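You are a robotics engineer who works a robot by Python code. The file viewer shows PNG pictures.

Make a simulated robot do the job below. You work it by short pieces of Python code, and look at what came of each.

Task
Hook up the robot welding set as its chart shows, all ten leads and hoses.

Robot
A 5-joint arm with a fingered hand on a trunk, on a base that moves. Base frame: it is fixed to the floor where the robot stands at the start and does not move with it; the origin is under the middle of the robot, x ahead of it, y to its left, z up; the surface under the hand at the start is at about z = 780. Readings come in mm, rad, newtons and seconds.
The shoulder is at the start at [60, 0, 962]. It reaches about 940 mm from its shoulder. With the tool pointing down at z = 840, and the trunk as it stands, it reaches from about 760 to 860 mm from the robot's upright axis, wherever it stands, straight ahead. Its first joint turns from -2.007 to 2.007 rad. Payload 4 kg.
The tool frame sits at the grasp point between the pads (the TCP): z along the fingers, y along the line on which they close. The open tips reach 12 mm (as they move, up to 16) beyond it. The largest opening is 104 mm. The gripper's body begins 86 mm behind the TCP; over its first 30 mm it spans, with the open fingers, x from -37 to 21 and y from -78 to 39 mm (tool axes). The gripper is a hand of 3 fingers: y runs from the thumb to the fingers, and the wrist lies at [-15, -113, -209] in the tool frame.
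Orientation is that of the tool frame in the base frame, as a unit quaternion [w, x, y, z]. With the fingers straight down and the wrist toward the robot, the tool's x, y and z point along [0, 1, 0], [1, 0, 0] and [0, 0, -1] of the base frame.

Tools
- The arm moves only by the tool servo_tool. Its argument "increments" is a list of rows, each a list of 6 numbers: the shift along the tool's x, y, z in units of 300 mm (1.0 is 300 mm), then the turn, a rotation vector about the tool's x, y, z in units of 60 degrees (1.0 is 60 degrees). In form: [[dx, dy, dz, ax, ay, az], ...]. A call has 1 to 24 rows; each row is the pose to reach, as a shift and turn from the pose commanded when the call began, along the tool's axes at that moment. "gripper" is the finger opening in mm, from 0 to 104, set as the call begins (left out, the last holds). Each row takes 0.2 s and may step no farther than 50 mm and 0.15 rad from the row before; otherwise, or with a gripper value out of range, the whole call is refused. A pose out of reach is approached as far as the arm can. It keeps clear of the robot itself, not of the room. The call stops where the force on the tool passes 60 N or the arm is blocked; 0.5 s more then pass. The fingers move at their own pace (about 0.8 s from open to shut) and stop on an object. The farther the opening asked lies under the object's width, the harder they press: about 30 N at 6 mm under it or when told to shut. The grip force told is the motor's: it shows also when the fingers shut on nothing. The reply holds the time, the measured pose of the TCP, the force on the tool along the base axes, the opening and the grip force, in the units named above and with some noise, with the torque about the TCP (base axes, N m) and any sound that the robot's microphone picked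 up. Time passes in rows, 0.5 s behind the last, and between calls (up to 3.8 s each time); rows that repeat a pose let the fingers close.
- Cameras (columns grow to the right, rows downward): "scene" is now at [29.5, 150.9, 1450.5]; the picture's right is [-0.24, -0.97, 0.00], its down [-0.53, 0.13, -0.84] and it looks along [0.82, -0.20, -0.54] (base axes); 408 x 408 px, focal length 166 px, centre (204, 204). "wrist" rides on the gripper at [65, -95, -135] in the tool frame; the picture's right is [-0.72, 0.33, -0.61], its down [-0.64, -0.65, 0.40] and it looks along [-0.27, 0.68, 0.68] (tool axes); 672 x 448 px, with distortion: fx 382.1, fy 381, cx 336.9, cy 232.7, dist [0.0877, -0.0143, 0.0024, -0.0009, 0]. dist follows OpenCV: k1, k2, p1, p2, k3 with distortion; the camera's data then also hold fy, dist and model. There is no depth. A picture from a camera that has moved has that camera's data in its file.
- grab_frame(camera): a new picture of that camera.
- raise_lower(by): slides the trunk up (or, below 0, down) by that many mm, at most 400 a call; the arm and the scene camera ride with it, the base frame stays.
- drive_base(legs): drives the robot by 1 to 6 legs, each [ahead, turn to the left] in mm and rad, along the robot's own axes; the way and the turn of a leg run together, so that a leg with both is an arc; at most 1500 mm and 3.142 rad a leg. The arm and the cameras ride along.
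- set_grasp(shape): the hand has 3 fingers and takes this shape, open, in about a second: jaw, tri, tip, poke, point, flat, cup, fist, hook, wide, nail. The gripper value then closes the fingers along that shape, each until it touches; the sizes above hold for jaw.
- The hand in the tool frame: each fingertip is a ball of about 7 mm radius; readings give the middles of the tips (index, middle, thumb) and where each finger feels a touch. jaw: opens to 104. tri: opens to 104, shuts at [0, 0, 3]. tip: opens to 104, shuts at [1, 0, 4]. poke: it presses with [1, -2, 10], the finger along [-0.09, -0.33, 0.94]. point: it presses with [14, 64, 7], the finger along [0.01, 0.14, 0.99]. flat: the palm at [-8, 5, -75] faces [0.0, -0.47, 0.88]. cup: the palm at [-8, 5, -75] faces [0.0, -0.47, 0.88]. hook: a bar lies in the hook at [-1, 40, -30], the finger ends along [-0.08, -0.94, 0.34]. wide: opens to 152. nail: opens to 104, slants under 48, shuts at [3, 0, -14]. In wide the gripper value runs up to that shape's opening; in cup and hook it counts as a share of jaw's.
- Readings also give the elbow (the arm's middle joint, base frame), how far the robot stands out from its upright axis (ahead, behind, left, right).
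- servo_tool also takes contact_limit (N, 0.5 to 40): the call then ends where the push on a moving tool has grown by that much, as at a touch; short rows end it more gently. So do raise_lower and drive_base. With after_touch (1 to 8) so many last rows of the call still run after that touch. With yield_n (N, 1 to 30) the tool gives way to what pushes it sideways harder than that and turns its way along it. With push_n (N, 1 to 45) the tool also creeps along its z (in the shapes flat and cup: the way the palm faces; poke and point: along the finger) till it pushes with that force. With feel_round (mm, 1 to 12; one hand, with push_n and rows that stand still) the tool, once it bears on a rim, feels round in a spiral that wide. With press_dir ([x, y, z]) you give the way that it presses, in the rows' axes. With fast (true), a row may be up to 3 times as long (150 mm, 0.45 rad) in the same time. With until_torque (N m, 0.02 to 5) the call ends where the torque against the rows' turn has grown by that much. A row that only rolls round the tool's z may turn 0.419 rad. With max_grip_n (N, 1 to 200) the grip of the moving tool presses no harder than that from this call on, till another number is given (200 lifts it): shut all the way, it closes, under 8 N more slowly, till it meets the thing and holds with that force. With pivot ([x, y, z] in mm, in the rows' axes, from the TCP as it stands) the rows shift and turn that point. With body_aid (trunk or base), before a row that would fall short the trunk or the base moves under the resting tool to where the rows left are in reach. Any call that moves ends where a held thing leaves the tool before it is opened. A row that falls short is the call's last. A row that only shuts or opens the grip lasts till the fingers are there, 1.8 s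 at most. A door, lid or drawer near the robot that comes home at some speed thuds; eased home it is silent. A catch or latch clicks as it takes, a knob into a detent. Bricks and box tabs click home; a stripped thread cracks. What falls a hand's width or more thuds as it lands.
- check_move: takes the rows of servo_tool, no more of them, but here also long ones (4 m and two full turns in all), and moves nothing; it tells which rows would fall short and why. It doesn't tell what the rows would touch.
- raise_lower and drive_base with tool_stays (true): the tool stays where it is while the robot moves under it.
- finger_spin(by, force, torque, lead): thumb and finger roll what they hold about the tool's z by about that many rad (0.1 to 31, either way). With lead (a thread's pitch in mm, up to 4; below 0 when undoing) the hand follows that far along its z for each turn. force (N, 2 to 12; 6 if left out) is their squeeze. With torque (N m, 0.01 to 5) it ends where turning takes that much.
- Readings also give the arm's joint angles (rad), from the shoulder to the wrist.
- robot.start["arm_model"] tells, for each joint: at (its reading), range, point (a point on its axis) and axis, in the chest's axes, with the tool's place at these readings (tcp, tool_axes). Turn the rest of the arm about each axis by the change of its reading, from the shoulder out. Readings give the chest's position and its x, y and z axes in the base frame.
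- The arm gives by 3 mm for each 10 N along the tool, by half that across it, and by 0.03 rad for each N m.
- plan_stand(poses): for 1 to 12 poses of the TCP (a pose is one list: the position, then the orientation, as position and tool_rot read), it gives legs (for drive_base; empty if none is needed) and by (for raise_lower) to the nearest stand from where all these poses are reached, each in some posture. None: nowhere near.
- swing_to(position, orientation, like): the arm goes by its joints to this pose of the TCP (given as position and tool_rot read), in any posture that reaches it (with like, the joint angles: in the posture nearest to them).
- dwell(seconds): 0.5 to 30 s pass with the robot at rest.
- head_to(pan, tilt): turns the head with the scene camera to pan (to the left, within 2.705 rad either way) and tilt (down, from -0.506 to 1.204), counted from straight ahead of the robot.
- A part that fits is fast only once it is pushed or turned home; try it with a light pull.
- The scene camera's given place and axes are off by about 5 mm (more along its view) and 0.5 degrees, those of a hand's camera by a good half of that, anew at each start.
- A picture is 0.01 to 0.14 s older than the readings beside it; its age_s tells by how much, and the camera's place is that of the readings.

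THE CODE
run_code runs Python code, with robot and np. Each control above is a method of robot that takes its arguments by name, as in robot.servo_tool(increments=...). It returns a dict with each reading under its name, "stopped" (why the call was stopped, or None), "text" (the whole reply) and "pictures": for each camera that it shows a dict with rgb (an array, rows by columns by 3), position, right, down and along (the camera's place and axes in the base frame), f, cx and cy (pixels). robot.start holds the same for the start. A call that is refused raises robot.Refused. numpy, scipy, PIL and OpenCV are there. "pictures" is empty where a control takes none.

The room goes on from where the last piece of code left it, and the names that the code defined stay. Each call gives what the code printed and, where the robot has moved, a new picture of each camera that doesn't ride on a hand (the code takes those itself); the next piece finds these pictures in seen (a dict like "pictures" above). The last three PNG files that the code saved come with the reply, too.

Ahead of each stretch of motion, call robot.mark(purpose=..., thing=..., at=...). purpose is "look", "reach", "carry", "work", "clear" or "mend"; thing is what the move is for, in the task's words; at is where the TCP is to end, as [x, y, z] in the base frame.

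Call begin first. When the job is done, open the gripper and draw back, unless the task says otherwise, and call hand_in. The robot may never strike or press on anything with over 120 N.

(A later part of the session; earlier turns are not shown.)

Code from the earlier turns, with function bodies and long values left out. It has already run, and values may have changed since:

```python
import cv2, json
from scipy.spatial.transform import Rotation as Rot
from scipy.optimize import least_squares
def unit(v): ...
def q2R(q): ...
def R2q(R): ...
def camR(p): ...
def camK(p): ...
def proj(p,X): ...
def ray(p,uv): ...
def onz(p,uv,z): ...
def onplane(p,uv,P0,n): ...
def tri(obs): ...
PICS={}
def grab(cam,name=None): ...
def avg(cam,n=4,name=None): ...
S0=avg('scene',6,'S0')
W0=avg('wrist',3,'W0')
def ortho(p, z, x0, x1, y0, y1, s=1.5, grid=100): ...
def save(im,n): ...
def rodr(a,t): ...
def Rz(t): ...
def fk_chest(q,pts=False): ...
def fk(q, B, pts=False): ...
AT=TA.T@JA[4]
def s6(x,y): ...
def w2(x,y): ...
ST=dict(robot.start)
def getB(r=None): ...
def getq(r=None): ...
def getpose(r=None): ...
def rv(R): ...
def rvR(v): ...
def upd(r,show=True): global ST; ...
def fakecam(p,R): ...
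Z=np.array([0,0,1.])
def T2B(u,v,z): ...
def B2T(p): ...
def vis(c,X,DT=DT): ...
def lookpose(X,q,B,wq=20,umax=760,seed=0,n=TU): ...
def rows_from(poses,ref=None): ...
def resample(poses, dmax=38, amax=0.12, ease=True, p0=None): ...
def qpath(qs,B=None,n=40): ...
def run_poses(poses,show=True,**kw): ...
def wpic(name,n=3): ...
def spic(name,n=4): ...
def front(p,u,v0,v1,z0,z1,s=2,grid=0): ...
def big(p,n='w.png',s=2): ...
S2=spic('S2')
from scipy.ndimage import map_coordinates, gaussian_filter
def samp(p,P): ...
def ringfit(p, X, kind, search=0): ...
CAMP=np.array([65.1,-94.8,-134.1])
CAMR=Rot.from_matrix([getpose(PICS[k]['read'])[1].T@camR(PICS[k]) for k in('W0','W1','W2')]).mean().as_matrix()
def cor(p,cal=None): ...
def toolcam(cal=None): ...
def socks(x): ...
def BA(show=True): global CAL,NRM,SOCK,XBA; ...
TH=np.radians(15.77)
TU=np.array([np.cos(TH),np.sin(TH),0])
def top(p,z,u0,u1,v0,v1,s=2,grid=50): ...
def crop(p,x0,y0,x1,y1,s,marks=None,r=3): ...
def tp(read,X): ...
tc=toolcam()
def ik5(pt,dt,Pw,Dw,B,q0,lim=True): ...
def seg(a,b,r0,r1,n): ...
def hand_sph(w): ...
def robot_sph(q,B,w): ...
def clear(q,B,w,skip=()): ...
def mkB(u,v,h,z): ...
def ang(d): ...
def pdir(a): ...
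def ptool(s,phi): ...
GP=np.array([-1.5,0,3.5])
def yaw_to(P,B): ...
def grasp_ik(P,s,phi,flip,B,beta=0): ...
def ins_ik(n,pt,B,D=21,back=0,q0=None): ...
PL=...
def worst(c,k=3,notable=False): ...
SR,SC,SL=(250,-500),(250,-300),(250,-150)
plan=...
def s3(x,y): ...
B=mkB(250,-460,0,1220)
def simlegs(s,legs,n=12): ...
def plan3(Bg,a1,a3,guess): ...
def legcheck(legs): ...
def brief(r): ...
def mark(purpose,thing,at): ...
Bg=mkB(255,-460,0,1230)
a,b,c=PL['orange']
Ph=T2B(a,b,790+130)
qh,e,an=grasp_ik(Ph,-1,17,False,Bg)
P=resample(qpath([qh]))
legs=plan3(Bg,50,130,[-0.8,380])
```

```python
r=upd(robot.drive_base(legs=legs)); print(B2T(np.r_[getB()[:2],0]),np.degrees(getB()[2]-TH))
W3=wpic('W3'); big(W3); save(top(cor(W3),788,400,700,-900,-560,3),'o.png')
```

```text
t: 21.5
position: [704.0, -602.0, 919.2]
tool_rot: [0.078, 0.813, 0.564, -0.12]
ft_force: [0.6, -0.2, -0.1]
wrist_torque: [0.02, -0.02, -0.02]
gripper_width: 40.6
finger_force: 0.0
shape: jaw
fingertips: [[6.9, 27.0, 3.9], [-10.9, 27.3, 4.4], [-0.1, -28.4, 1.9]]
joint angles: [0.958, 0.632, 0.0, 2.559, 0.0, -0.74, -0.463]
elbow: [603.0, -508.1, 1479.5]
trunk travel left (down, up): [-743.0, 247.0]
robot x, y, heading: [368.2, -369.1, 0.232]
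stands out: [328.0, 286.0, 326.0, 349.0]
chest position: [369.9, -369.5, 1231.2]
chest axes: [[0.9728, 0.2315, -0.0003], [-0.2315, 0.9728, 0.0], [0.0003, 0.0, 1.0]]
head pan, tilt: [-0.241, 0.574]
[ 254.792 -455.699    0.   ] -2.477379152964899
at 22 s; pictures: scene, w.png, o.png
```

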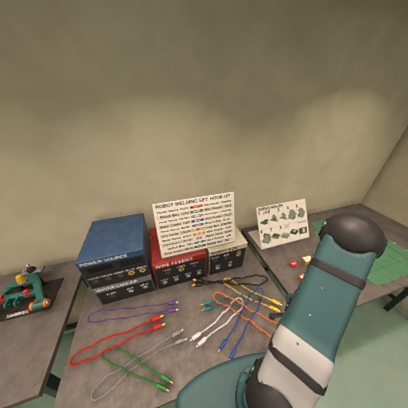

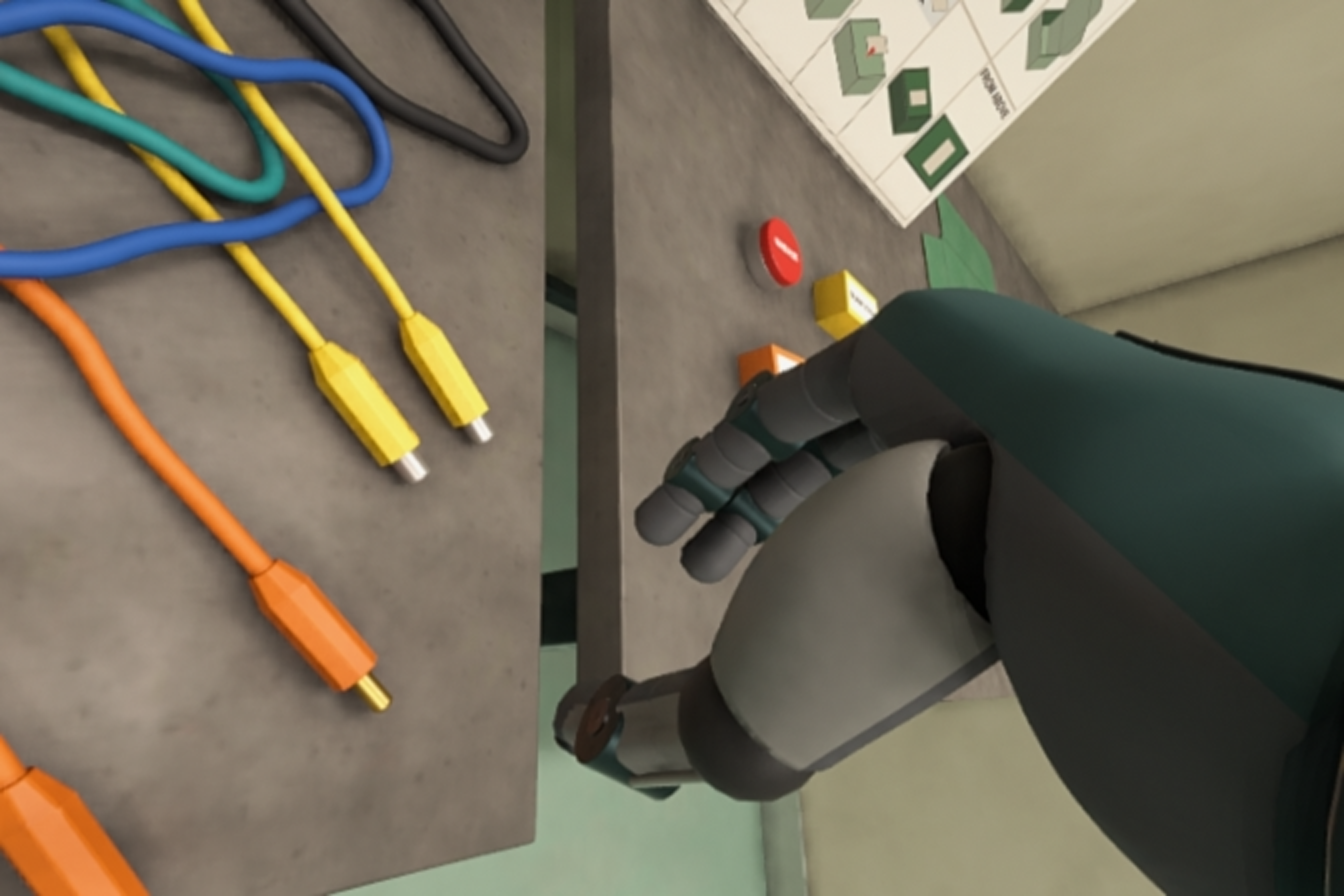

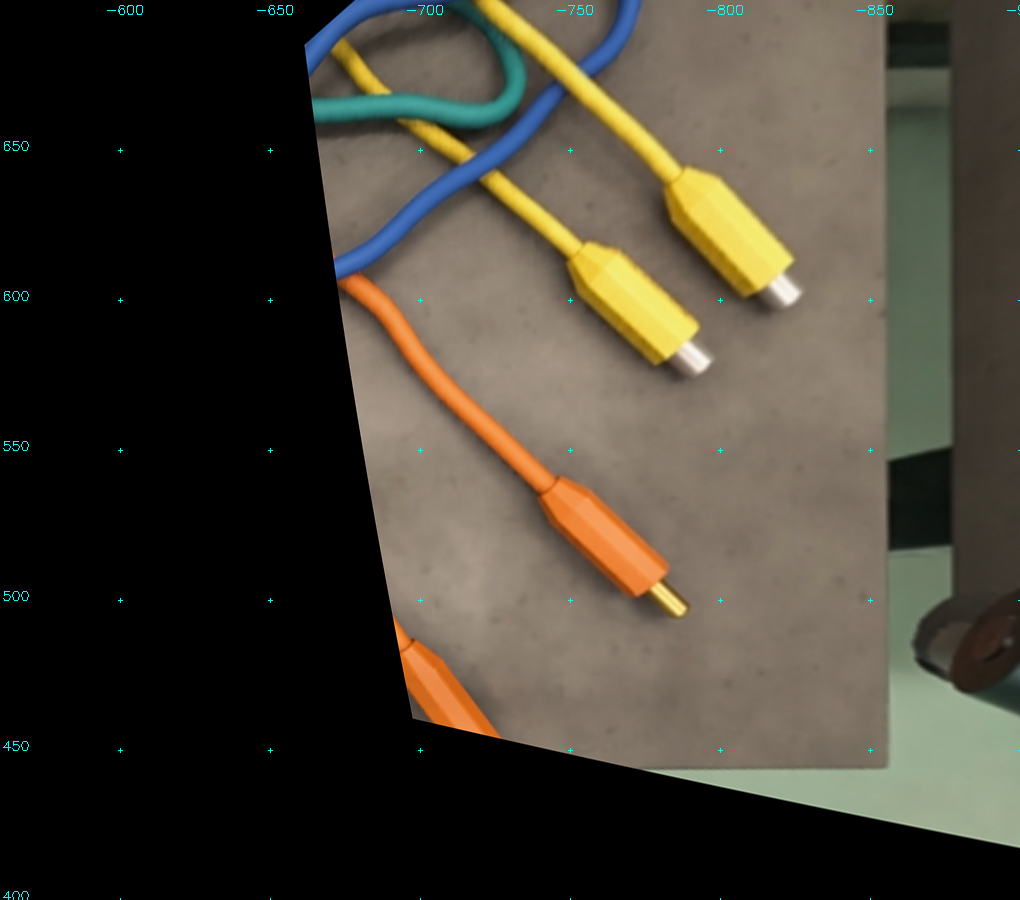

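```python
from scipy.spatial import ConvexHull
DIM={'hose':dict(W=15.,L=35.,Lt=9.,Wr=9.,Dp=7.,Lp=16.),'ctl':dict(W=18.,L=34.,Lt=9.,Wr=9.,Dp=9.,Lp=10.),'pow':dict(W=21.,L=34.,Lt=9.,Wr=12.,Dp=12.,Lp=18.)}
def plug_pts(C,d,up,D):
    d=unit(d); e2=unit(up-d*(up@d)); e1=np.cross(d,e2)
    a=(np.arange(8)+.5)*np.pi/4; o=(np.cos(a)[:,None]*e1+np.sin(a)[:,None]*e2)/np.cos(np.pi/8)
    a=np.arange(16)*np.pi/8; c=np.cos(a)[:,None]*e1+np.sin(a)[:,None]*e2
    body=np.vstack([C+o*D['W']/2,C-d*D['L']+o*D['W']/2,C-d*(D['L']+D['Lt'])+o*D['Wr']/2])
    pin=np.vstack([C+c*D['Dp']/2,C+d*D['Lp']+c*D['Dp']/2])
    return body,pin
def outline(cam,C,d,up,D,step=2.0):
    body,pin=plug_pts(C,d,up,D); out=[]; P=[proj(cam,body),proj(cam,pin)]; H=[ConvexHull(x) for x in P]
    for k in(0,1):
        vs=H[k].vertices
        for i,j in zip(vs,np.roll(vs,-1)):
            a,b=P[k][i],P[k][j]; L=np.linalg.norm(b-a); n=max(1,int(round(L/step))); nr=np.array([b[1]-a[1],a[0]-b[0]])/max(L,1e-9)
            for t in (np.arange(n)+.5)/n:
                x=a+(b-a)*t
                if (H[1-k].equations@np.r_[x,1]).max()<1.0: continue
                out.append((k,i,j,t,x[0],x[1],nr[0],nr[1]))
    return np.array(out)
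def edge_find(img,O,rng):
    s=np.arange(-rng,rng+.01,.25); X=O[:,4:5]+O[:,6:7]*s; Y=O[:,5:6]+O[:,7:8]*s
    I=np.stack([map_coordinates(img[:,:,k],[Y,X],order=1,mode='nearest') for k in range(img.shape[2])],-1)
    G=np.linalg.norm(I[:,4:]-I[:,:-4],axis=2); sc=s[2:-2]; Gw=G*np.exp(-.5*(sc/(rng*.9))**2); i=Gw.argmax(1); r=np.arange(len(O))
    i=np.clip(i,1,len(sc)-2); g0,g1,g2=G[r,i-1],G[r,i],G[r,i+1]; off=np.clip(.5*(g0-g2)/np.minimum(g0-2*g1+g2,-1e-6),-1,1)*.25
    e=O[:,4:6]+O[:,6:8]*(sc[i]+off)[:,None]; ok=(g1>4)&(e[:,0]>1)&(e[:,0]<img.shape[1]-2)&(e[:,1]>1)&(e[:,1]<img.shape[0]-2)
    return e,ok
def labimg(p,wl=0.5):
    L=cv2.cvtColor(p['rgb'].astype(np.float32)/255,cv2.COLOR_RGB2Lab); L[:,:,0]*=wl; return cv2.GaussianBlur(L,(0,0),0.6)
def fitplug(cams,model,x0,prior=None,masks=None,rngs=(5,4,3,2,2),wl=0.5):
    x=np.array(x0,float); imgs=[labimg(c,wl) for c in cams]
    for rng in rngs:
        data=[]
        for ci,(c,im) in enumerate(zip(cams,imgs)):
            O=outline(c,*model(x)); e,ok=edge_find(im,O,rng)
            if masks is not None and masks[ci] is not None: ok&=masks[ci][np.clip(O[:,5].round().astype(int),0,447),np.clip(O[:,4].round().astype(int),0,671)]>0
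            data.append((c,O[ok],e[ok]))
        def res(x):
            r=[]; body,pin=plug_pts(*model(x))
            for c,O,e in data:
                P=np.vstack([proj(c,body),proj(c,pin)]); i=(O[:,1]+24*O[:,0]).astype(int); j=(O[:,2]+24*O[:,0]).astype(int); t=O[:,3:4]
                r.append(((P[i]*(1-t)+P[j]*t-e)*O[:,6:8]).sum(1)/0.5)
            if prior is not None: r.append(prior(x))
            return np.concatenate(r)
        o=least_squares(res,x,loss='soft_l1',f_scale=1.0); x=o.x
    n=sum(len(d[1]) for d in data)
    return x,np.median(np.abs(o.fun[:n]))*.5,n,np.sqrt(np.diag(np.linalg.pinv(o.jac.T@o.jac)))
def overlay(cam,plugs,s=6,pad=25,marks=None,box=None):
    Os=[outline(cam,*m,step=1.5) for m in plugs]; A=np.vstack(Os)[:,4:6]
    x0,y0=np.maximum(A.min(0)-pad,0).astype(int); x1,y1=np.minimum(A.max(0)+pad,[672,448]).astype(int)
    if box: x0,y0,x1,y1=box
    im=crop(cam,x0,y0,x1,y1,s,marks)
    for x,y in A: cv2.circle(im,(int((x-x0+.5)*s),int((y-y0+.5)*s)),1,(255,0,255),-1)
    return im
def hcat(L):
    h=max(a.shape[0] for a in L); return np.hstack([np.pad(a,((0,h-a.shape[0]),(0,6),(0,0))) for a in L])
KEYS=['W','L','Lt','Wr','Dp','Lp']
def mfull(x): return T2B(*x[:3]),pdir(x[3])*np.cos(np.radians(x[4]))+Z*np.sin(np.radians(x[4])),Z,dict(zip(KEYS,x[5:11]))
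ims=[]
for nm,kind,x0 in(('orange','hose',[506,-777,787.5,-133,0]),('yel1','ctl',[586,-785,789,-132,0]),('yel2','ctl',[608,-816,789,-135,0])):
    cams=[cor(W0),cor(W3)]; x,e,n,sd=fitplug(cams,mfull,x0+[DIM[kind][k] for k in KEYS],wl=0.3); print(nm,x,e,n,sd); ims+=[overlay(c,[mfull(x)],s=4,pad=10) for c in cams]
save(hcat(ims),'a.png')
```

```text
orange [ 506.744 -775.747  788.041 -132.727   -1.244   14.475   35.595    9.685    9.334    6.358   15.197] 0.1190212689299404 153 [0.216 0.905 1.604 1.145 2.582 0.108 0.693 0.575 0.344 0.152 0.537]
yel1 [ 598.606 -803.538  756.86  -112.581  -25.55    17.519   43.42    13.284    8.909    5.756   19.775] 0.2402850514647516 134 [1.612 2.358 3.965 2.813 3.16  0.28  1.912 1.176 0.615 0.314 1.896]
yel2 [ 616.524 -827.205  771.953 -121.169  -16.369   16.957   38.147   12.087    8.338    5.232   14.627] 0.21777408737448392 124 [1.582 1.991 2.941 3.301 3.501 0.241 1.08  0.999 0.695 0.485 1.271]
at 22 s; pictures: a.png
```

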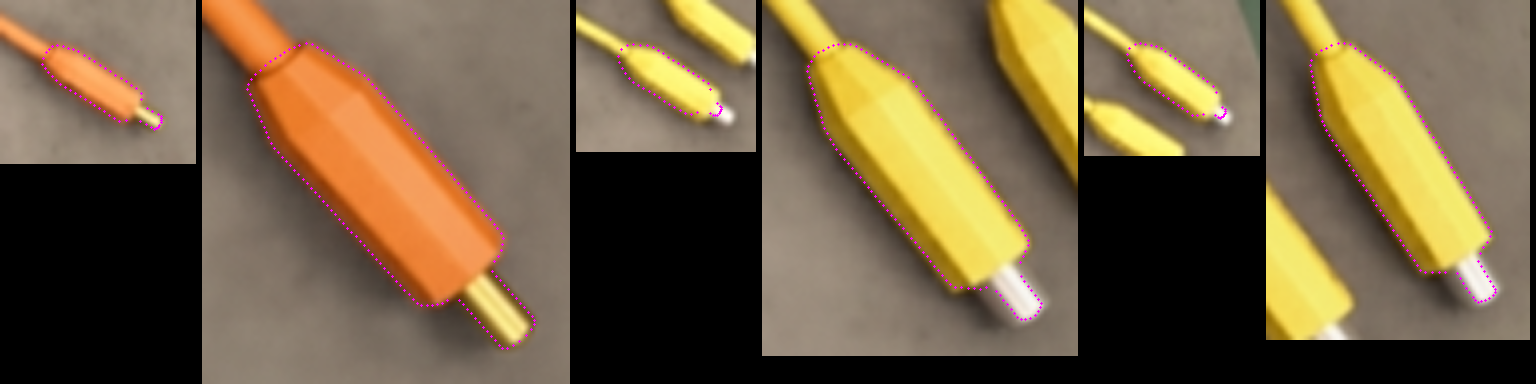

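```python
ims=[]
for nm,kind,x0 in(('yel1','ctl',[586,-785,789.5,-132,0]),('yel2','ctl',[608,-816,789.5,-135,0])):
    cams=[cor(W0),cor(W3)]; x,e,n,sd=fitplug(cams,mfull,x0+[DIM[kind][k] for k in KEYS],prior=lambda x:np.array([(x[2]-789.5)/.05,x[4]/.05,(x[9]-8.5)/.1]),wl=0.5,rngs=(2.5,2,2)); print(nm,x,e,n,sd); ims+=[overlay(c,[mfull(x)],s=5,pad=10) for c in cams]
save(hcat(ims),'a.png')
DIM['hose']=dict(W=14.3,L=35.6,Lt=9.7,Wr=9.3,Dp=6.3,Lp=15.2)
ZT=780.5
def on_table(cams,kind,u,v,a,dz=0,sz=0.3,sp=1.,rngs=(5,3,2,2),masks=None,wl=0.4):
    D=DIM[kind]; z0=ZT+D['W']/2+dz
    m=lambda x:(T2B(*x[:3]),pdir(x[3])*np.cos(np.radians(x[4]))+Z*np.sin(np.radians(x[4])),rodr(pdir(x[3]),np.radians(x[5]))@Z,D)
    x,e,n,sd=fitplug(cams,m,[u,v,z0,a,0,0],prior=lambda x:np.array([(x[2]-z0)/sz*3,x[4]/sp*3,x[5]/3]),rngs=rngs,masks=masks,wl=wl)
    print('plug front',x.round(1),'err',round(e,2),n); return m(x)
pl=on_table([cor(W3)],'hose',506.7,-775.7,-132.7)
```

```text
yel1 [ 584.773 -784.796  789.498 -132.385   -0.001   15.658   35.498    9.816    7.847    5.886   11.343] 0.18115622122164138 138 [0.138 0.148 0.05  0.225 0.05  0.098 0.512 0.506 0.393 0.303 0.239]
yel2 [ 606.967 -815.312  789.496 -136.109   -0.001   15.805   35.969    9.16     8.357    6.378   10.375] 0.2711664231052382 130 [0.181 0.18  0.05  0.327 0.05  0.123 0.65  0.657 0.545 0.452 0.293]
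plug front [ 506.7 -776.   787.7 -133.1   -0.3    0.5] err 0.2 108
at 22 s; pictures: a.png
```

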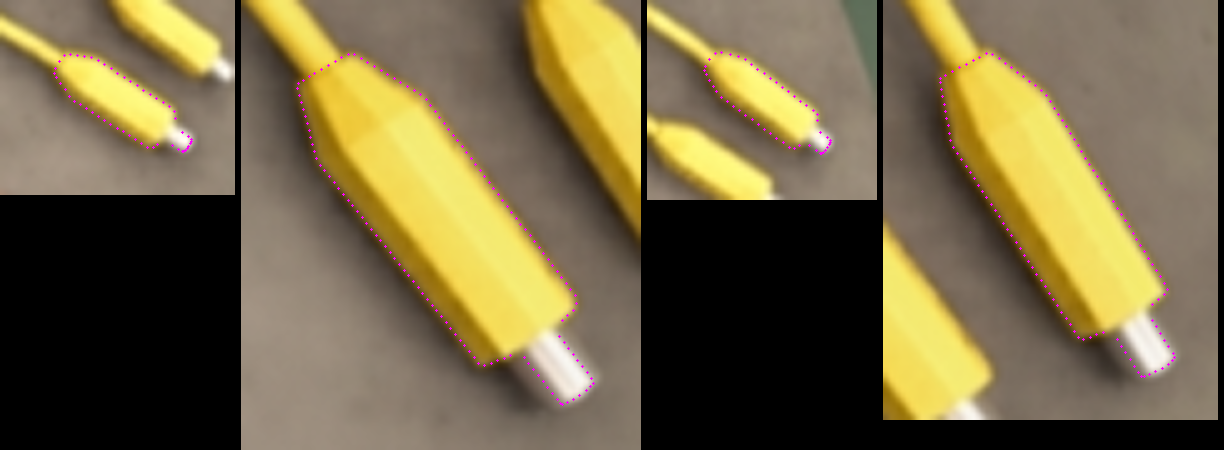

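```python
DIM['ctl']=dict(W=16.,L=35.6,Lt=9.7,Wr=8.2,Dp=7.5,Lp=11.)
PAIRS=[(getpose(PICS[k]['read']),PICS[k]['position'],camR(PICS[k])) for k in('W0','W1','W2','W3')]
def recam():
    global CAMP,CAMR
    CAMR=Rot.from_matrix([R.T@M for (p,R),c,M in PAIRS]).mean().as_matrix()
    CAMP=np.mean([(M@CAMR.T).T@(c-p) for (p,R),c,M in PAIRS],0)
recam(); print(CAMP)
def campose(c): R=camR(c)@CAMR.T; return c['position']-R@CAMP,R
LASTT=[None]
def true():
    c=grab('wrist')
    if LASTT[0]!=ST['t'] and not ST.get('stopped'): PAIRS.append((getpose(),c['position'],camR(c))); LASTT[0]=ST['t']
    return campose(c)
def run(poses,**kw):
    r=None
    for i in range(0,len(poses),24):
        r=upd(robot.servo_tool(increments=rows_from(poses[i:i+24],true()),**kw),False); brief(r)
        if r['stopped']: break
    return r
def jpath(qs,n=30):
    B=getB(); q=getq(); p0,R0=true(); pm,Rm=fk(q,B); dp=p0-pm; dR=rv(Rm.T@R0)
    pts=np.array([q]+list(qs)); 
    if len(pts)>2:
        from scipy.interpolate import PchipInterpolator
        s=np.r_[0,np.cumsum([max(np.linalg.norm(fk(a,B)[0]-fk(b,B)[0])/38,np.abs(a-b).max()/.12,1e-3)**.7 for a,b in zip(pts[:-1],pts[1:])])]
        Q=PchipInterpolator(s,pts)(np.linspace(0,s[-1],n*(len(pts)-1)+1))
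    else: Q=np.linspace(pts[0],pts[1],n+1)
    out=[]
    for i,x in enumerate(Q):
        f=max(0,1-i/n); p,R=fk(x,B); out.append((p+dp*f,R@rvR(dR*f)))
    return out,Q
def pathclear(Q,w,skip=(),notable=False):
    B=getB(); best={}
    for i,x in enumerate(Q):
        for n,v in clear(x,B,w,skip).items():
            if n not in best or v[0]<best[n][0]: best[n]=(v[0],(v[1],i))
    return worst(best,3,notable)
def grasp_pose(pl,s,phi,flip,D,h=0.5,beta=0,lat=0,B=None):
    C,d,up,Dm=pl; pt,upt=ptool(s,phi); upt=rodr(pt,np.radians(beta)*s)@upt; y=Dm['W']/2+9
    tips=np.array([[7,y,4],[-11,y,4.3],[0,-y,2.6]]); low=((tips-GP)@upt).min()-7
    P=C-d*D+lat*np.cross(Z,d); P[2]=max(P[2],ZT+h-low)
    q,e,an=grasp_ik(P,s,phi,flip,getB() if B is None else B,beta)
    print('grasp e',round(e,1),'off',round((an-ang(d)+180)%360-180,1),'tip heights',(P[2]-ZT+(tips-GP)@upt).round(1),'q',q)
    return P,q
for be in(-3,0,3): grasp_pose(pl,-1,16,False,23,beta=be)
```

```text
[  65.151  -94.68  -134.031]
grasp e 0.0 off 10.0 tip heights [ 7.5 12.2 12.5] q [ 0.91   1.086  2.341 -0.932 -0.474]
grasp e 0.0 off 8.4 tip heights [ 7.5 12.2 10.8] q [ 0.913  1.115  2.351 -1.02  -0.445]
grasp e 0.0 off 7.1 tip heights [ 7.5 12.2  9.1] q [ 0.916  1.147  2.358 -1.109 -0.418]
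at 22 s; pictures: none, as the robot has not moved
```

```python
Pg,qg=grasp_pose(pl,-1,16,False,23,beta=3.5)
pg,Rg=fk(qg,getB())
q1,e,_=grasp_ik(Pg+Z*40,-1,16,False,getB(),3.5); q2,e,_=grasp_ik(Pg+Z*7,-1,16,False,getB(),3.5)
P,Q=jpath([q1,q2]); print(pathclear(Q,34)); P=resample(P,30); 
mark('reach','orange hose plug',pg)
run(P,gripper=32)
p,R=true(); print('err',B2T(p-(pg+Z*7)),np.degrees(rv(Rg.T@R)))
W4=wpic('W4'); big(W4)
x=B2T(pl[0]); pl2=on_table([cor(W4)],'hose',x[0],x[1],ang(pl[1]),rngs=(3,2,2)); save(overlay(cor(W4),[pl2],s=5,pad=40),'a.png')
```

```text
grasp e 0.0 off 6.9 tip heights [ 7.5 12.2  8.8] q [ 0.916  1.153  2.359 -1.124 -0.414]
[('table', 7.9, (24, 60)), ('RB', 302.6, (6, 34)), ('chart', 351.1, (11, 18))]
t 23.2 stop None T [ 523.7 -756.8  800.6] F [-0.5  0.1  0. ] w 30.2 ff 0.1 q [ 0.92   1.127  2.381 -1.121 -0.412] cz 1231.2
    fingertips: [[5.6, 23.8, 3.8], [-11.2, 22.7, 4.3], [0.5, -24.2, 3.1]]
err [0.366 1.124 1.328] [-0.025  0.068  0.192]
plug front [ 509.7 -775.9  787.7 -129.2   -3.1    0.3] err 0.31 73
at 23 s; pictures: scene, w.png, a.png
```

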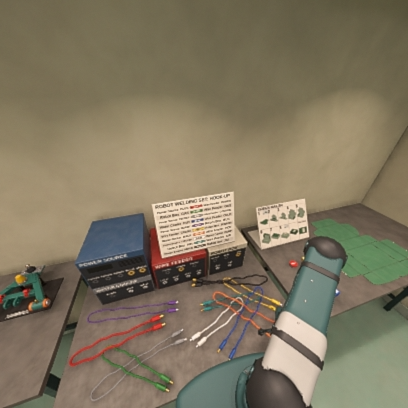

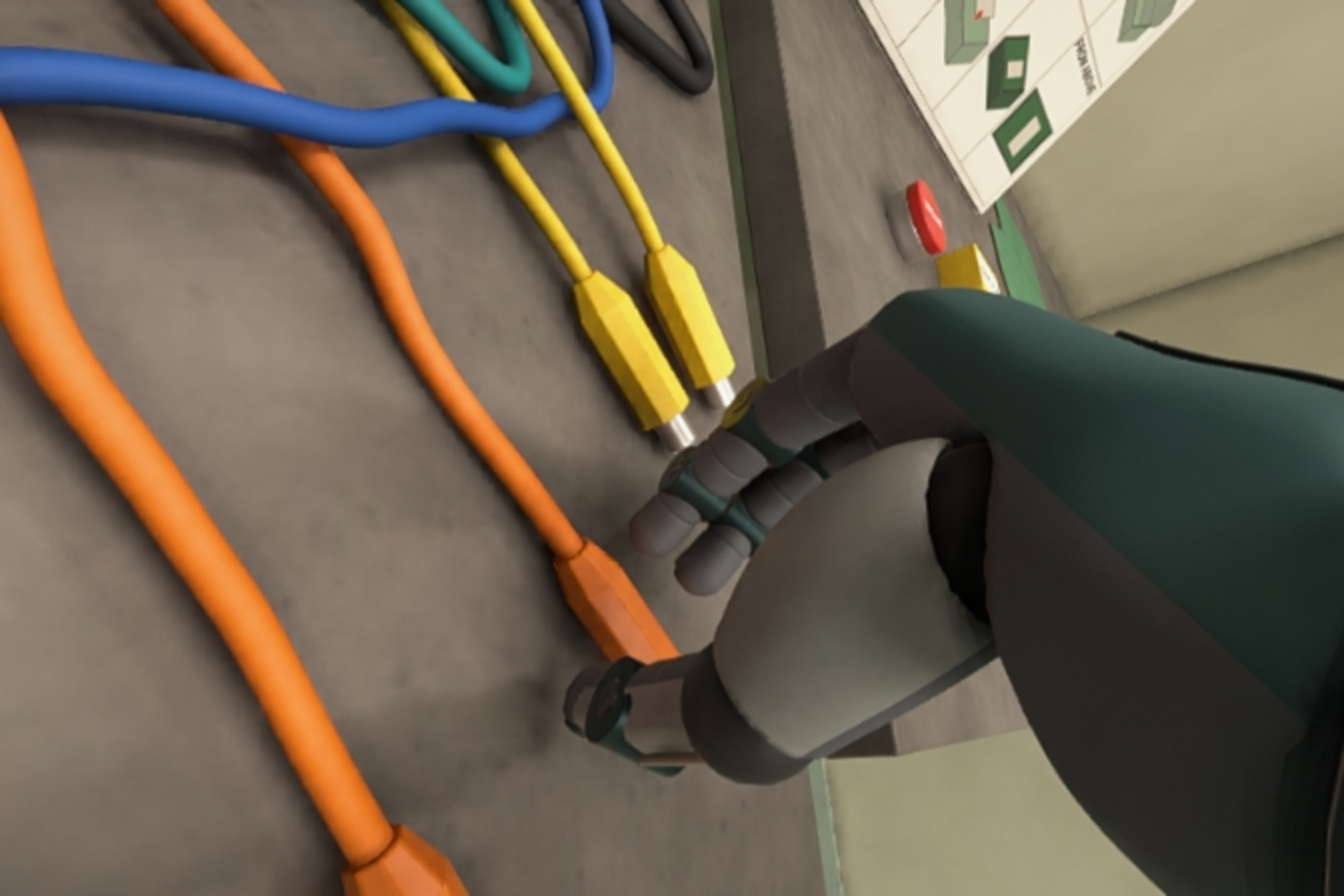

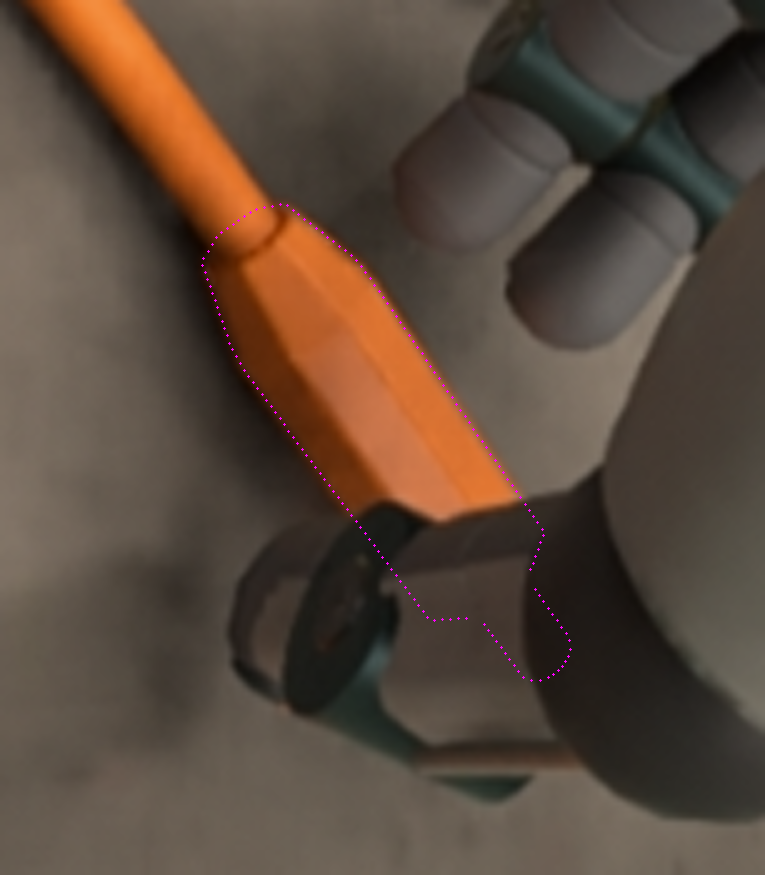

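```python
p,R=true()
poses=[(p+(pg-p)*f,Rg) for f in(.35,.65,.85,1.0)]+[(pg-Z*k,Rg) for k in(1,2,3)]
r=run(poses,contact_limit=2.5)
p,R=true(); tips=np.array(ST['fingertips'])@R.T+p; print(B2T(p-pg),tips[:,2]-7)
```

```text
t 24.8 stop stopped in row 5: the force on the tool changed by as much as was asked; the commanded pose now lies on the row's line, as far along as the tool got T [ 523.7 -760.1  793.6] F [-0.6 -0.2  0.7] w 30.1 ff 0.0 q [ 0.923  1.145  2.363 -1.121 -0.415] cz 1231.2
    fingertips: [[5.6, 23.8, 3.8], [-11.2, 22.7, 4.3], [0.5, -24.2, 3.1]]
    touch: [-, -, [3.5, -26.7, 12.2]]
    stopped in row 5: the force on the tool changed by as much as was asked; the commanded pose now lies on the row's line, as far along as the tool got
[-1.001 -1.324  2.531] [784.605 788.689 783.687]
at 25 s; pictures: scene
```

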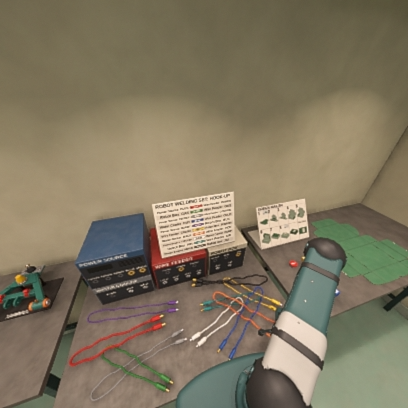

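```python
print('table',(R@np.array([3.5,-26.7,12.2])+p)[2]); ZT=780.8
def grasp_pose(pl,s,phi,flip,D,h=0.6,beta=0,lat=0,B=None,quiet=False):
    C,d,up,Dm=pl; pt,upt=ptool(s,phi); upt=rodr(pt,np.radians(beta)*s)@upt; y=Dm['W']/2+11
    tips=np.array([[6,y,3.8],[-11,y,4.3],[0.5,-y,3.1]]); low=((tips-GP)@upt-np.array([7.2,7.2,9.9])).min()
    P=C-d*D+lat*np.cross(Z,d); P[2]=max(P[2],ZT+h-low)
    q,e,an=grasp_ik(P,s,phi,flip,getB() if B is None else B,beta)
    if not quiet: print('grasp e',round(e,1),'off',round((an-ang(d)+180)%360-180,1),'tip heights',(P[2]-ZT+(tips-GP)@upt).round(1),'q',q)
    return P,q
Pg,qg=grasp_pose(pl,-1,16,False,23,beta=-0.5); pg,Rg=fk(qg,getB())
r=run([((p+pg)/2,R@rvR(rv(R.T@Rg)*.6)),(pg,Rg)])
p,R=true(); print(B2T(p-pg),(np.array(ST['fingertips'])@R.T+p)[:,2]-ZT)
r=upd(robot.servo_tool(increments=[[0]*6]*2,gripper=6),False); brief(r)
p,R=true(); print(B2T(p-pg),(np.array(ST['fingertips'])@R.T+p)[:,2]-ZT)
W5=wpic('W5'); big(W5)
```

```text
table 780.975260353647
grasp e 0.0 off 8.7 tip heights [ 8.  12.2 10.5] q [ 0.91   1.109  2.35  -1.005 -0.449]
t 25.5 stop None T [ 523.9 -757.1  794.5] F [ 0.4 -0.7  1.5] w 31.9 ff 0.1 q [ 0.915  1.108  2.354 -1.012 -0.457] cz 1231.3
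    fingertips: [[5.6, 23.8, 3.8], [-11.2, 22.7, 4.3], [0.5, -24.2, 3.1]]
    touch: [[10.3, 24.2, 11.9], -, -]
[-0.125  0.45   1.377] [ 9.443 13.698 11.895]
t 26.9 stop None T [ 522.9 -756.8  793.6] F [-0.4  0.   3. ] w 10.7 ff 19.2 q [ 0.915  1.11   2.354 -1.012 -0.457] cz 1231.2
    mean force: [0.28, -0.06, 2.39]
    fingertips: [[4.1, 14.4, 3.8], [-12.1, 10.5, 2.8], [0.2, -9.3, 1.3]]
    touch: [[4.6, 10.3, 4.3], [-10.1, 6.1, 5.3], [-0.2, -4.4, 2.9]]
[-0.182  0.477  0.833] [ 9.379 14.929 13.062]
at 27 s; pictures: scene, w.png
```

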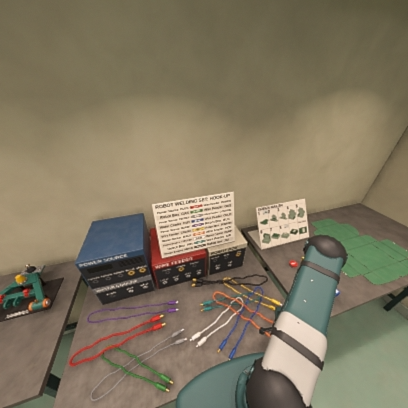

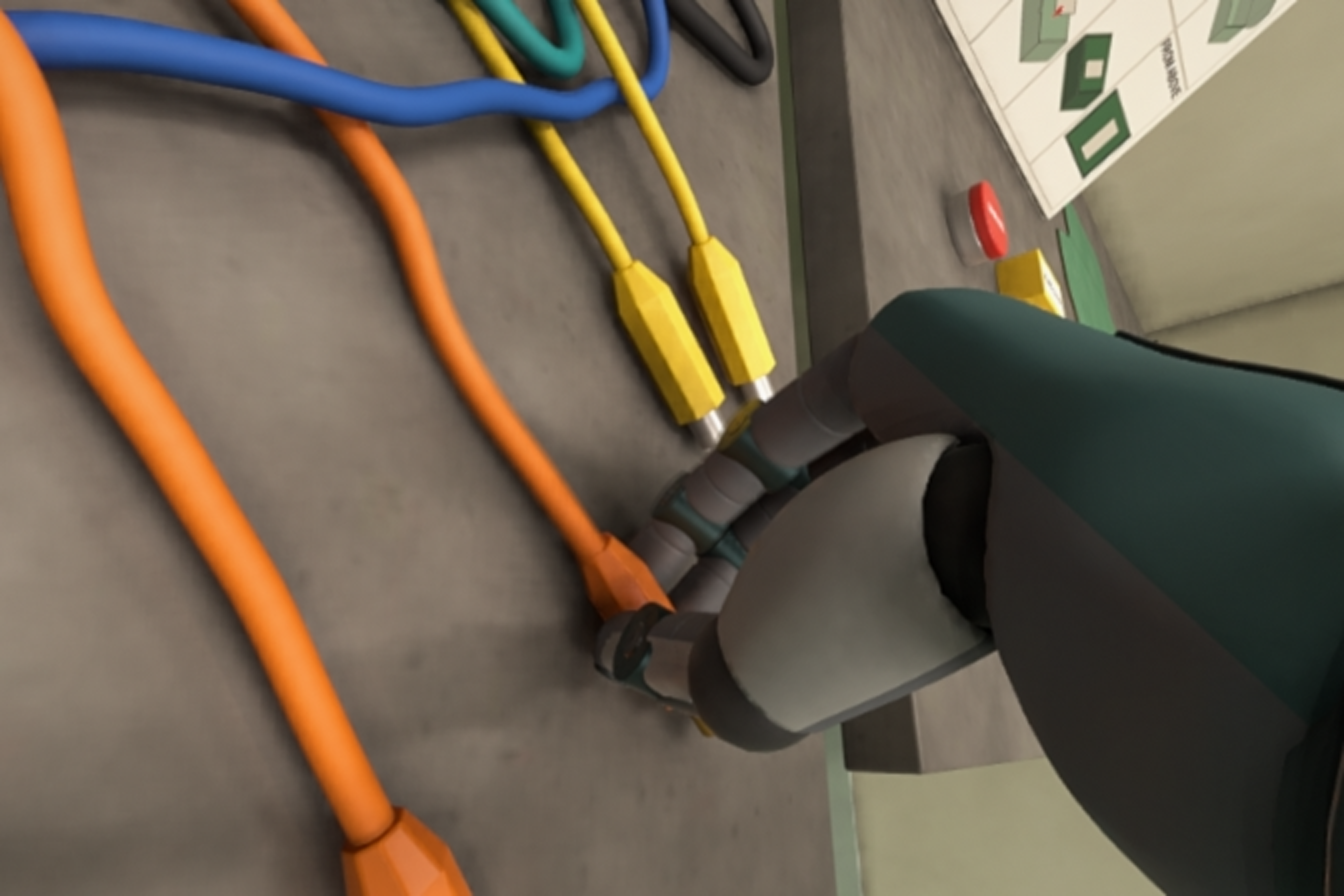

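```python
print({k:v for k,v in ST.items() if 'touch' in k})
T=np.array(ST['touch'])@R.T+p; C,d=pl[:2]; e1=np.cross(Z,d); print(np.c_[(T-C)@d,(T-C)@e1,T[:,2]-C[2]])
save(hcat([overlay(cor(W5),[pl],s=8,box=(275,250,385,385)),crop(W5,275,250,385,385,8)]),'a.png')
```

```text
{'touch': [[4.6, 10.3, 4.3], [-10.1, 6.1, 5.3], [-0.2, -4.4, 2.9]]}
[[-30.387   8.831   1.923]
 [-15.541   6.962   5.135]
 [-23.942  -5.006   4.733]]
at 27 s; pictures: a.png
```

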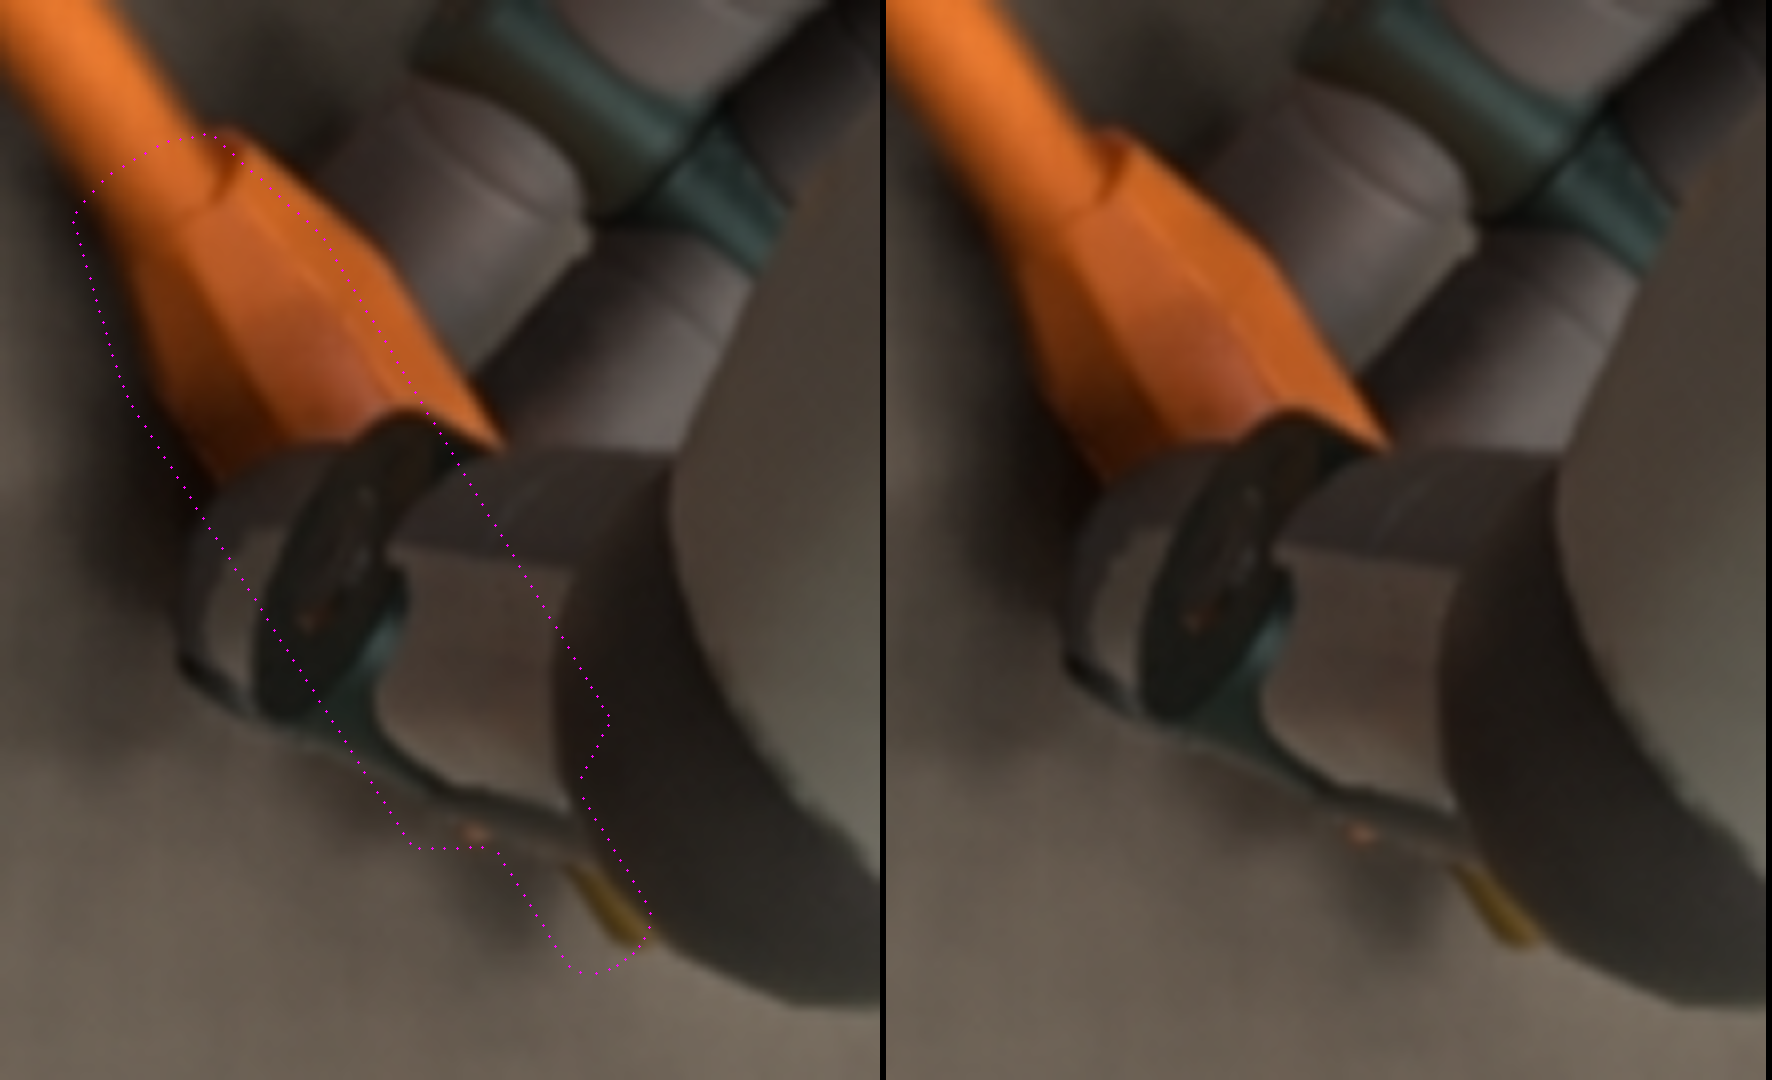

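```python
def handmask(poly):
    m=np.ones((448,672),np.uint8); cv2.fillPoly(m,[np.array(poly,np.int32)],0); return m
THUMB=[(294,322),(299,309),(308,303),(317,302),(324,298),(339,302),(358,302),(375,262),(450,215),(672,215),(672,448),(400,378),(372,377),(360,369),(346,356),(331,353),(318,345),(296,339)]
MK=handmask(THUMB)
x=B2T(pl[0]); plg=on_table([cor(W5)],'hose',x[0]+1.4,x[1]-1.4,ang(pl[1]),rngs=(3,2,2),masks=[MK])
p,R=true(); IH=(R.T@(plg[0]-p),R.T@plg[1],R.T@plg[2],plg[3]); print(IH[:3],'a.p',AT@IH[1])
i0=overlay(cor(W5),[plg],s=7,box=(275,250,385,385))
mark('carry','orange hose plug',SOCK['WF_HOT']-TU*23)
qs=[grasp_ik(Pg+Z*h,-1,16,False,getB(),-.5)[0] for h in(45,)]
P,Q=jpath(qs); run(resample(P,14))
W6=wpic('W6'); big(W6); save(hcat([i0,overlay(dict(toolcam(),rgb=W6['rgb']),[IH],s=7,box=(275,250,385,385))]),'a.png')
```

```text
plug front [ 508.2 -779.7  788.  -131.6   -0.    -4.3] err 0.34 50
(array([-23.956,   0.055,  14.996]), array([-0.951, -0.13 ,  0.281]), array([-0.291,  0.067, -0.954])) a.p 0.14610734390945254
t 28.9 stop None T [ 524.  -757.9  835.6] F [-0.   0.7 -0.1] w 10.6 ff 25.8 q [ 0.913  0.953  2.44  -0.934 -0.452] cz 1231.2
    fingertips: [[1.6, 12.8, 4.1], [-11.0, 10.1, 1.8], [1.0, -9.7, 1.8]]
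    touch: [[3.3, 10.1, 3.7], [-8.4, 6.4, 7.7], [-0.2, -6.0, 3.5]]
at 29 s; pictures: scene, w.png, a.png
```

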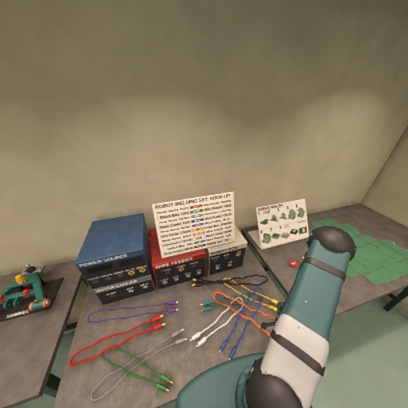

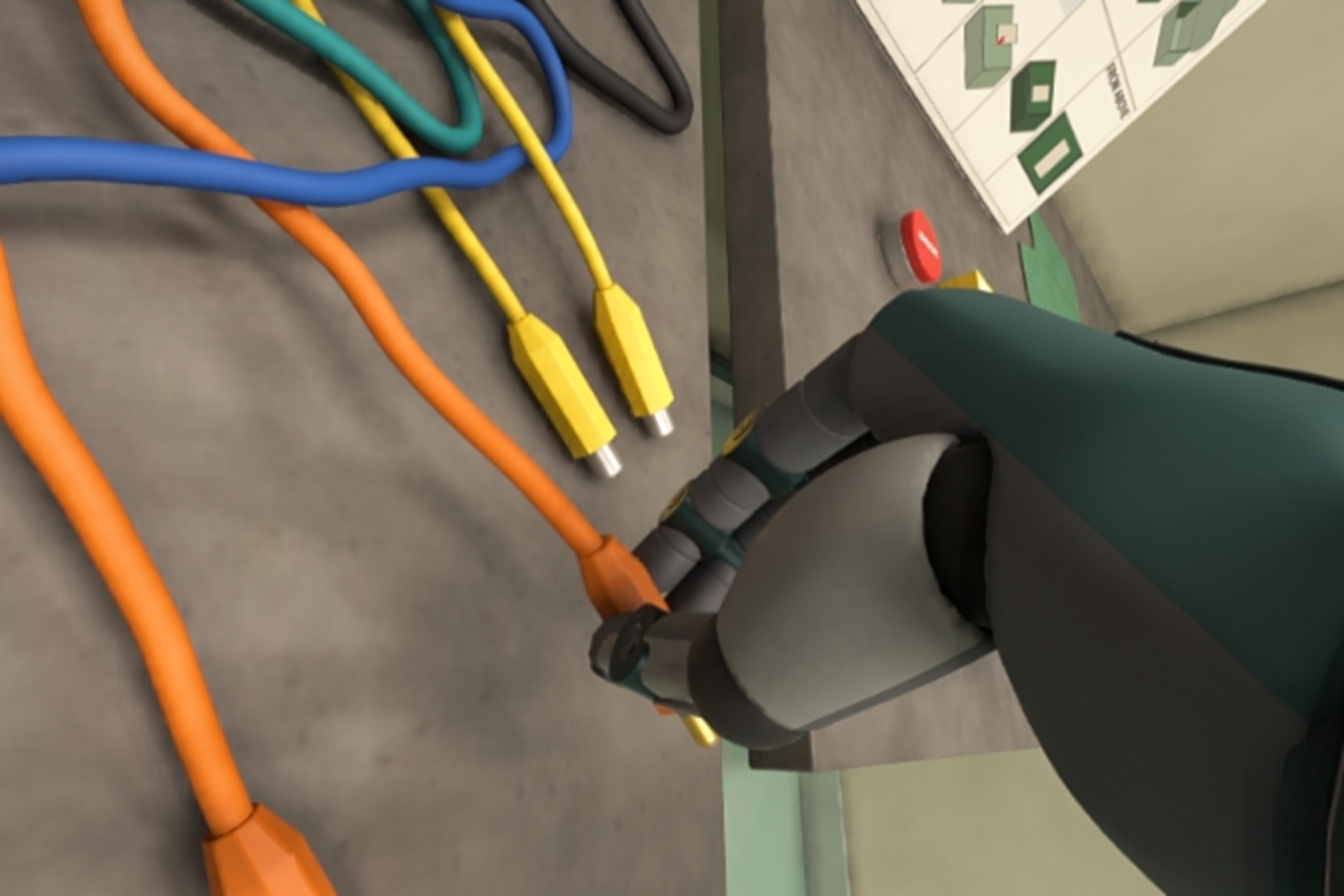

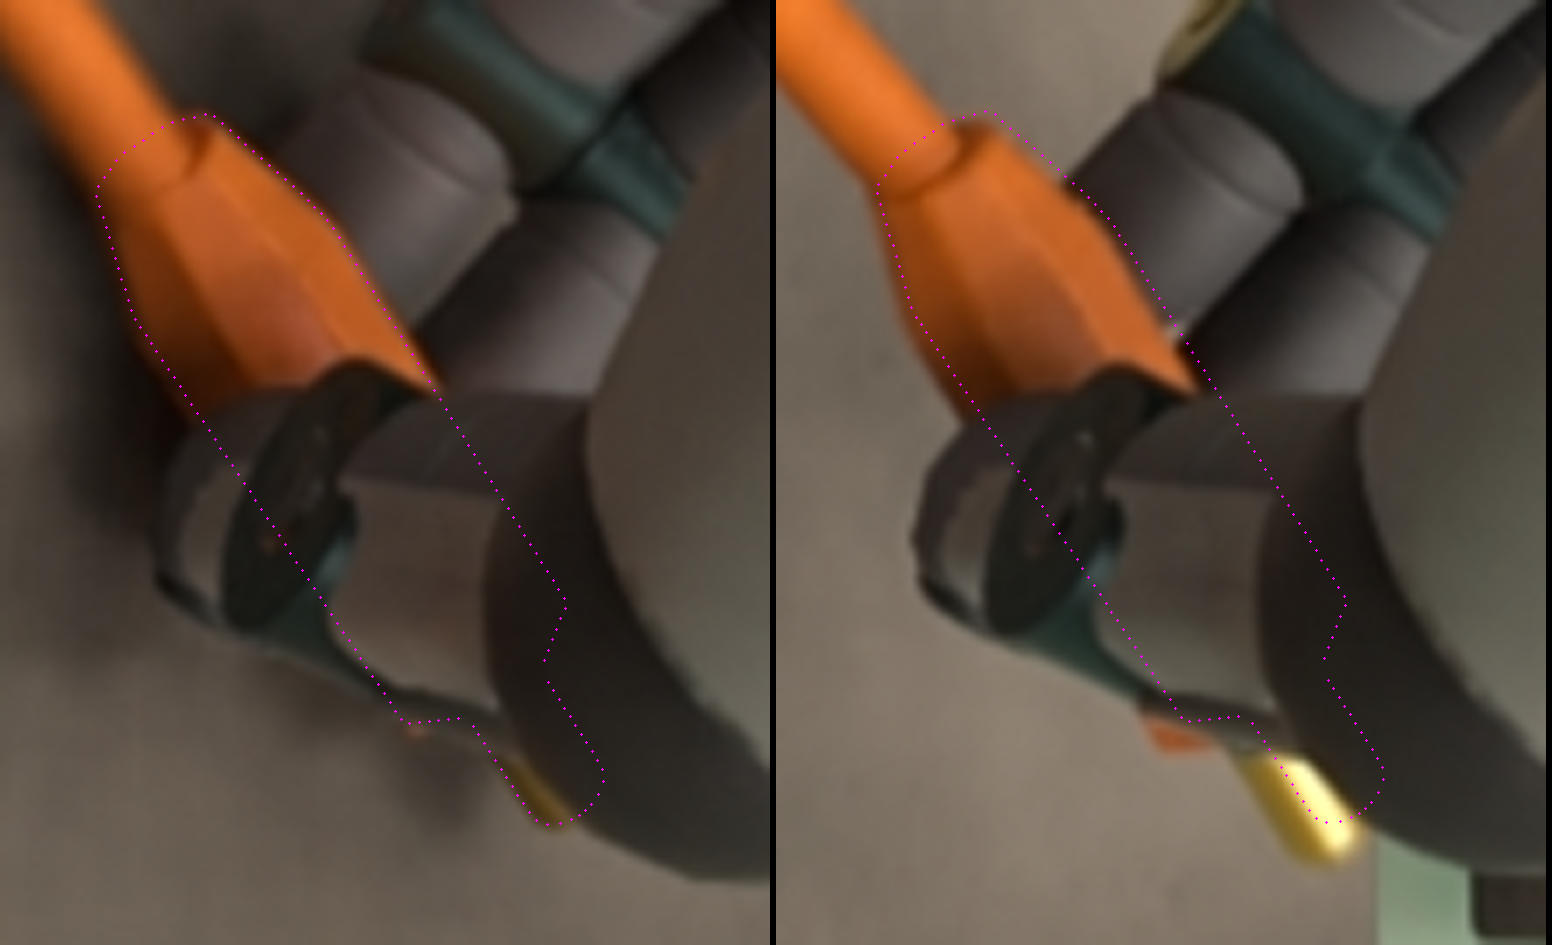

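```python
def axdist(T,C,d): V=np.atleast_2d(T)-C; return np.linalg.norm(V-np.outer(V@d,d),axis=1)
print('on table: tips to axis',axdist(W5['read']['fingertips'],IH[0],IH[1]),axdist(W5['read']['touch'],IH[0],IH[1]))
def inhand(pic,IH0,mask,rngs=(6,4,3,2,2),rho=4.6,wl=0.4,show=True,sig=0.15):
    c=dict(toolcam(),rgb=pic['rgb']); C0,d0,u0,D=IH0; e1=unit(np.cross(u0,d0)); e2=np.cross(d0,e1); tips=np.array(pic['read']['fingertips']); G0=C0-d0*23
    tch=pic['read'].get('touch',[None]*3); use=np.array([isinstance(t,(list,tuple)) and len(t)==3 for t in tch])
    def m(x):
        Rr=rvR(np.radians(x[3]*e1+x[4]*e2+x[5]*d0)); d=Rr@d0; return G0+x[:3]+d*23,d,Rr@e2,D
    def prior(x):
        C,d,_,_=m(x); return np.r_[((axdist(tips,C,d)-D['W']/2-rho)/sig)[use]*np.array([1,1,1.])[use]*0.5,x[:3]/4,x[3:5]/8,x[5]/6]
    x,e,n,sd=fitplug([c],m,np.zeros(6),prior=prior,masks=[mask],rngs=rngs,wl=wl); M=m(x)
    if show: print('inhand dx',x.round(1),'sd',sd.round(2),'err',round(e,2),n,'C',M[0].round(1),'d',M[1],'tip',(M[0]+M[1]*D['Lp']).round(1),'tips-axis',axdist(tips,M[0],M[1]).round(1),'a.p',round(AT@M[1],2),'along',((tips-M[0])@M[1]).round(1))
    return M
def ihview(pic,M,box=(270,245,390,390),s=7,marks=None):
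    return overlay(dict(toolcam(),rgb=pic['rgb']),[M],s=s,box=box,marks=marks)
THUMB=[(293,322),(298,309),(307,303),(317,302),(324,298),(339,302),(358,302),(375,262),(450,215),(672,215),(672,448),(400,378),(372,377),(358,367),(350,358),(331,353),(318,345),(295,339)]
MK=handmask(THUMB)
IH1=inhand(W6,IH,MK); IH2=inhand(W6,IH1,MK,rngs=(3,2,2)); IH3=inhand(W6,IH1,MK,rngs=(3,2,2),sig=5)
save(hcat([ihview(W6,IH2),ihview(W6,IH3)]),'a.png')
```

```text
on table: tips to axis [10.665 11.845 14.262] [6.552 6.634 9.221]
inhand dx [ 1.6 -1.6 -2.1  5.6  8.   7.1] sd [0.2  0.2  0.3  0.73 0.49 1.2 ] err 0.32 48 C [-21.8   1.6  15.1] d [-0.927  0.008  0.376] tip [-35.9   1.7  20.8] tips-axis [11.5 11.9 11.7] a.p 0.3 along [-25.7 -14.9 -26.2]
inhand dx [-0.4 -0.4  0.5 -0.7 -3.4 -4.1] sd [0.42 0.27 0.31 2.65 2.4  1.66] err 0.21 42 C [-22.3  -0.2  15.4] d [-0.929 -0.052  0.366] tip [-36.4  -0.9  20.9] tips-axis [11.7 12.7 11.7] a.p 0.26 along [-27.  -16.  -26.1]
inhand dx [-1.1  0.8  1.9 -3.1 -4.3 -1.6] sd [0.45 0.9  1.26 0.97 0.69 1.8 ] err 0.21 47 C [-23.3   0.6  15.9] d [-0.942 -0.07   0.329] tip [-37.6  -0.5  20.9] tips-axis [10.7 12.5 13.3] a.p 0.22 along [-28.2 -16.9 -26.8]
at 29 s; pictures: a.png
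```

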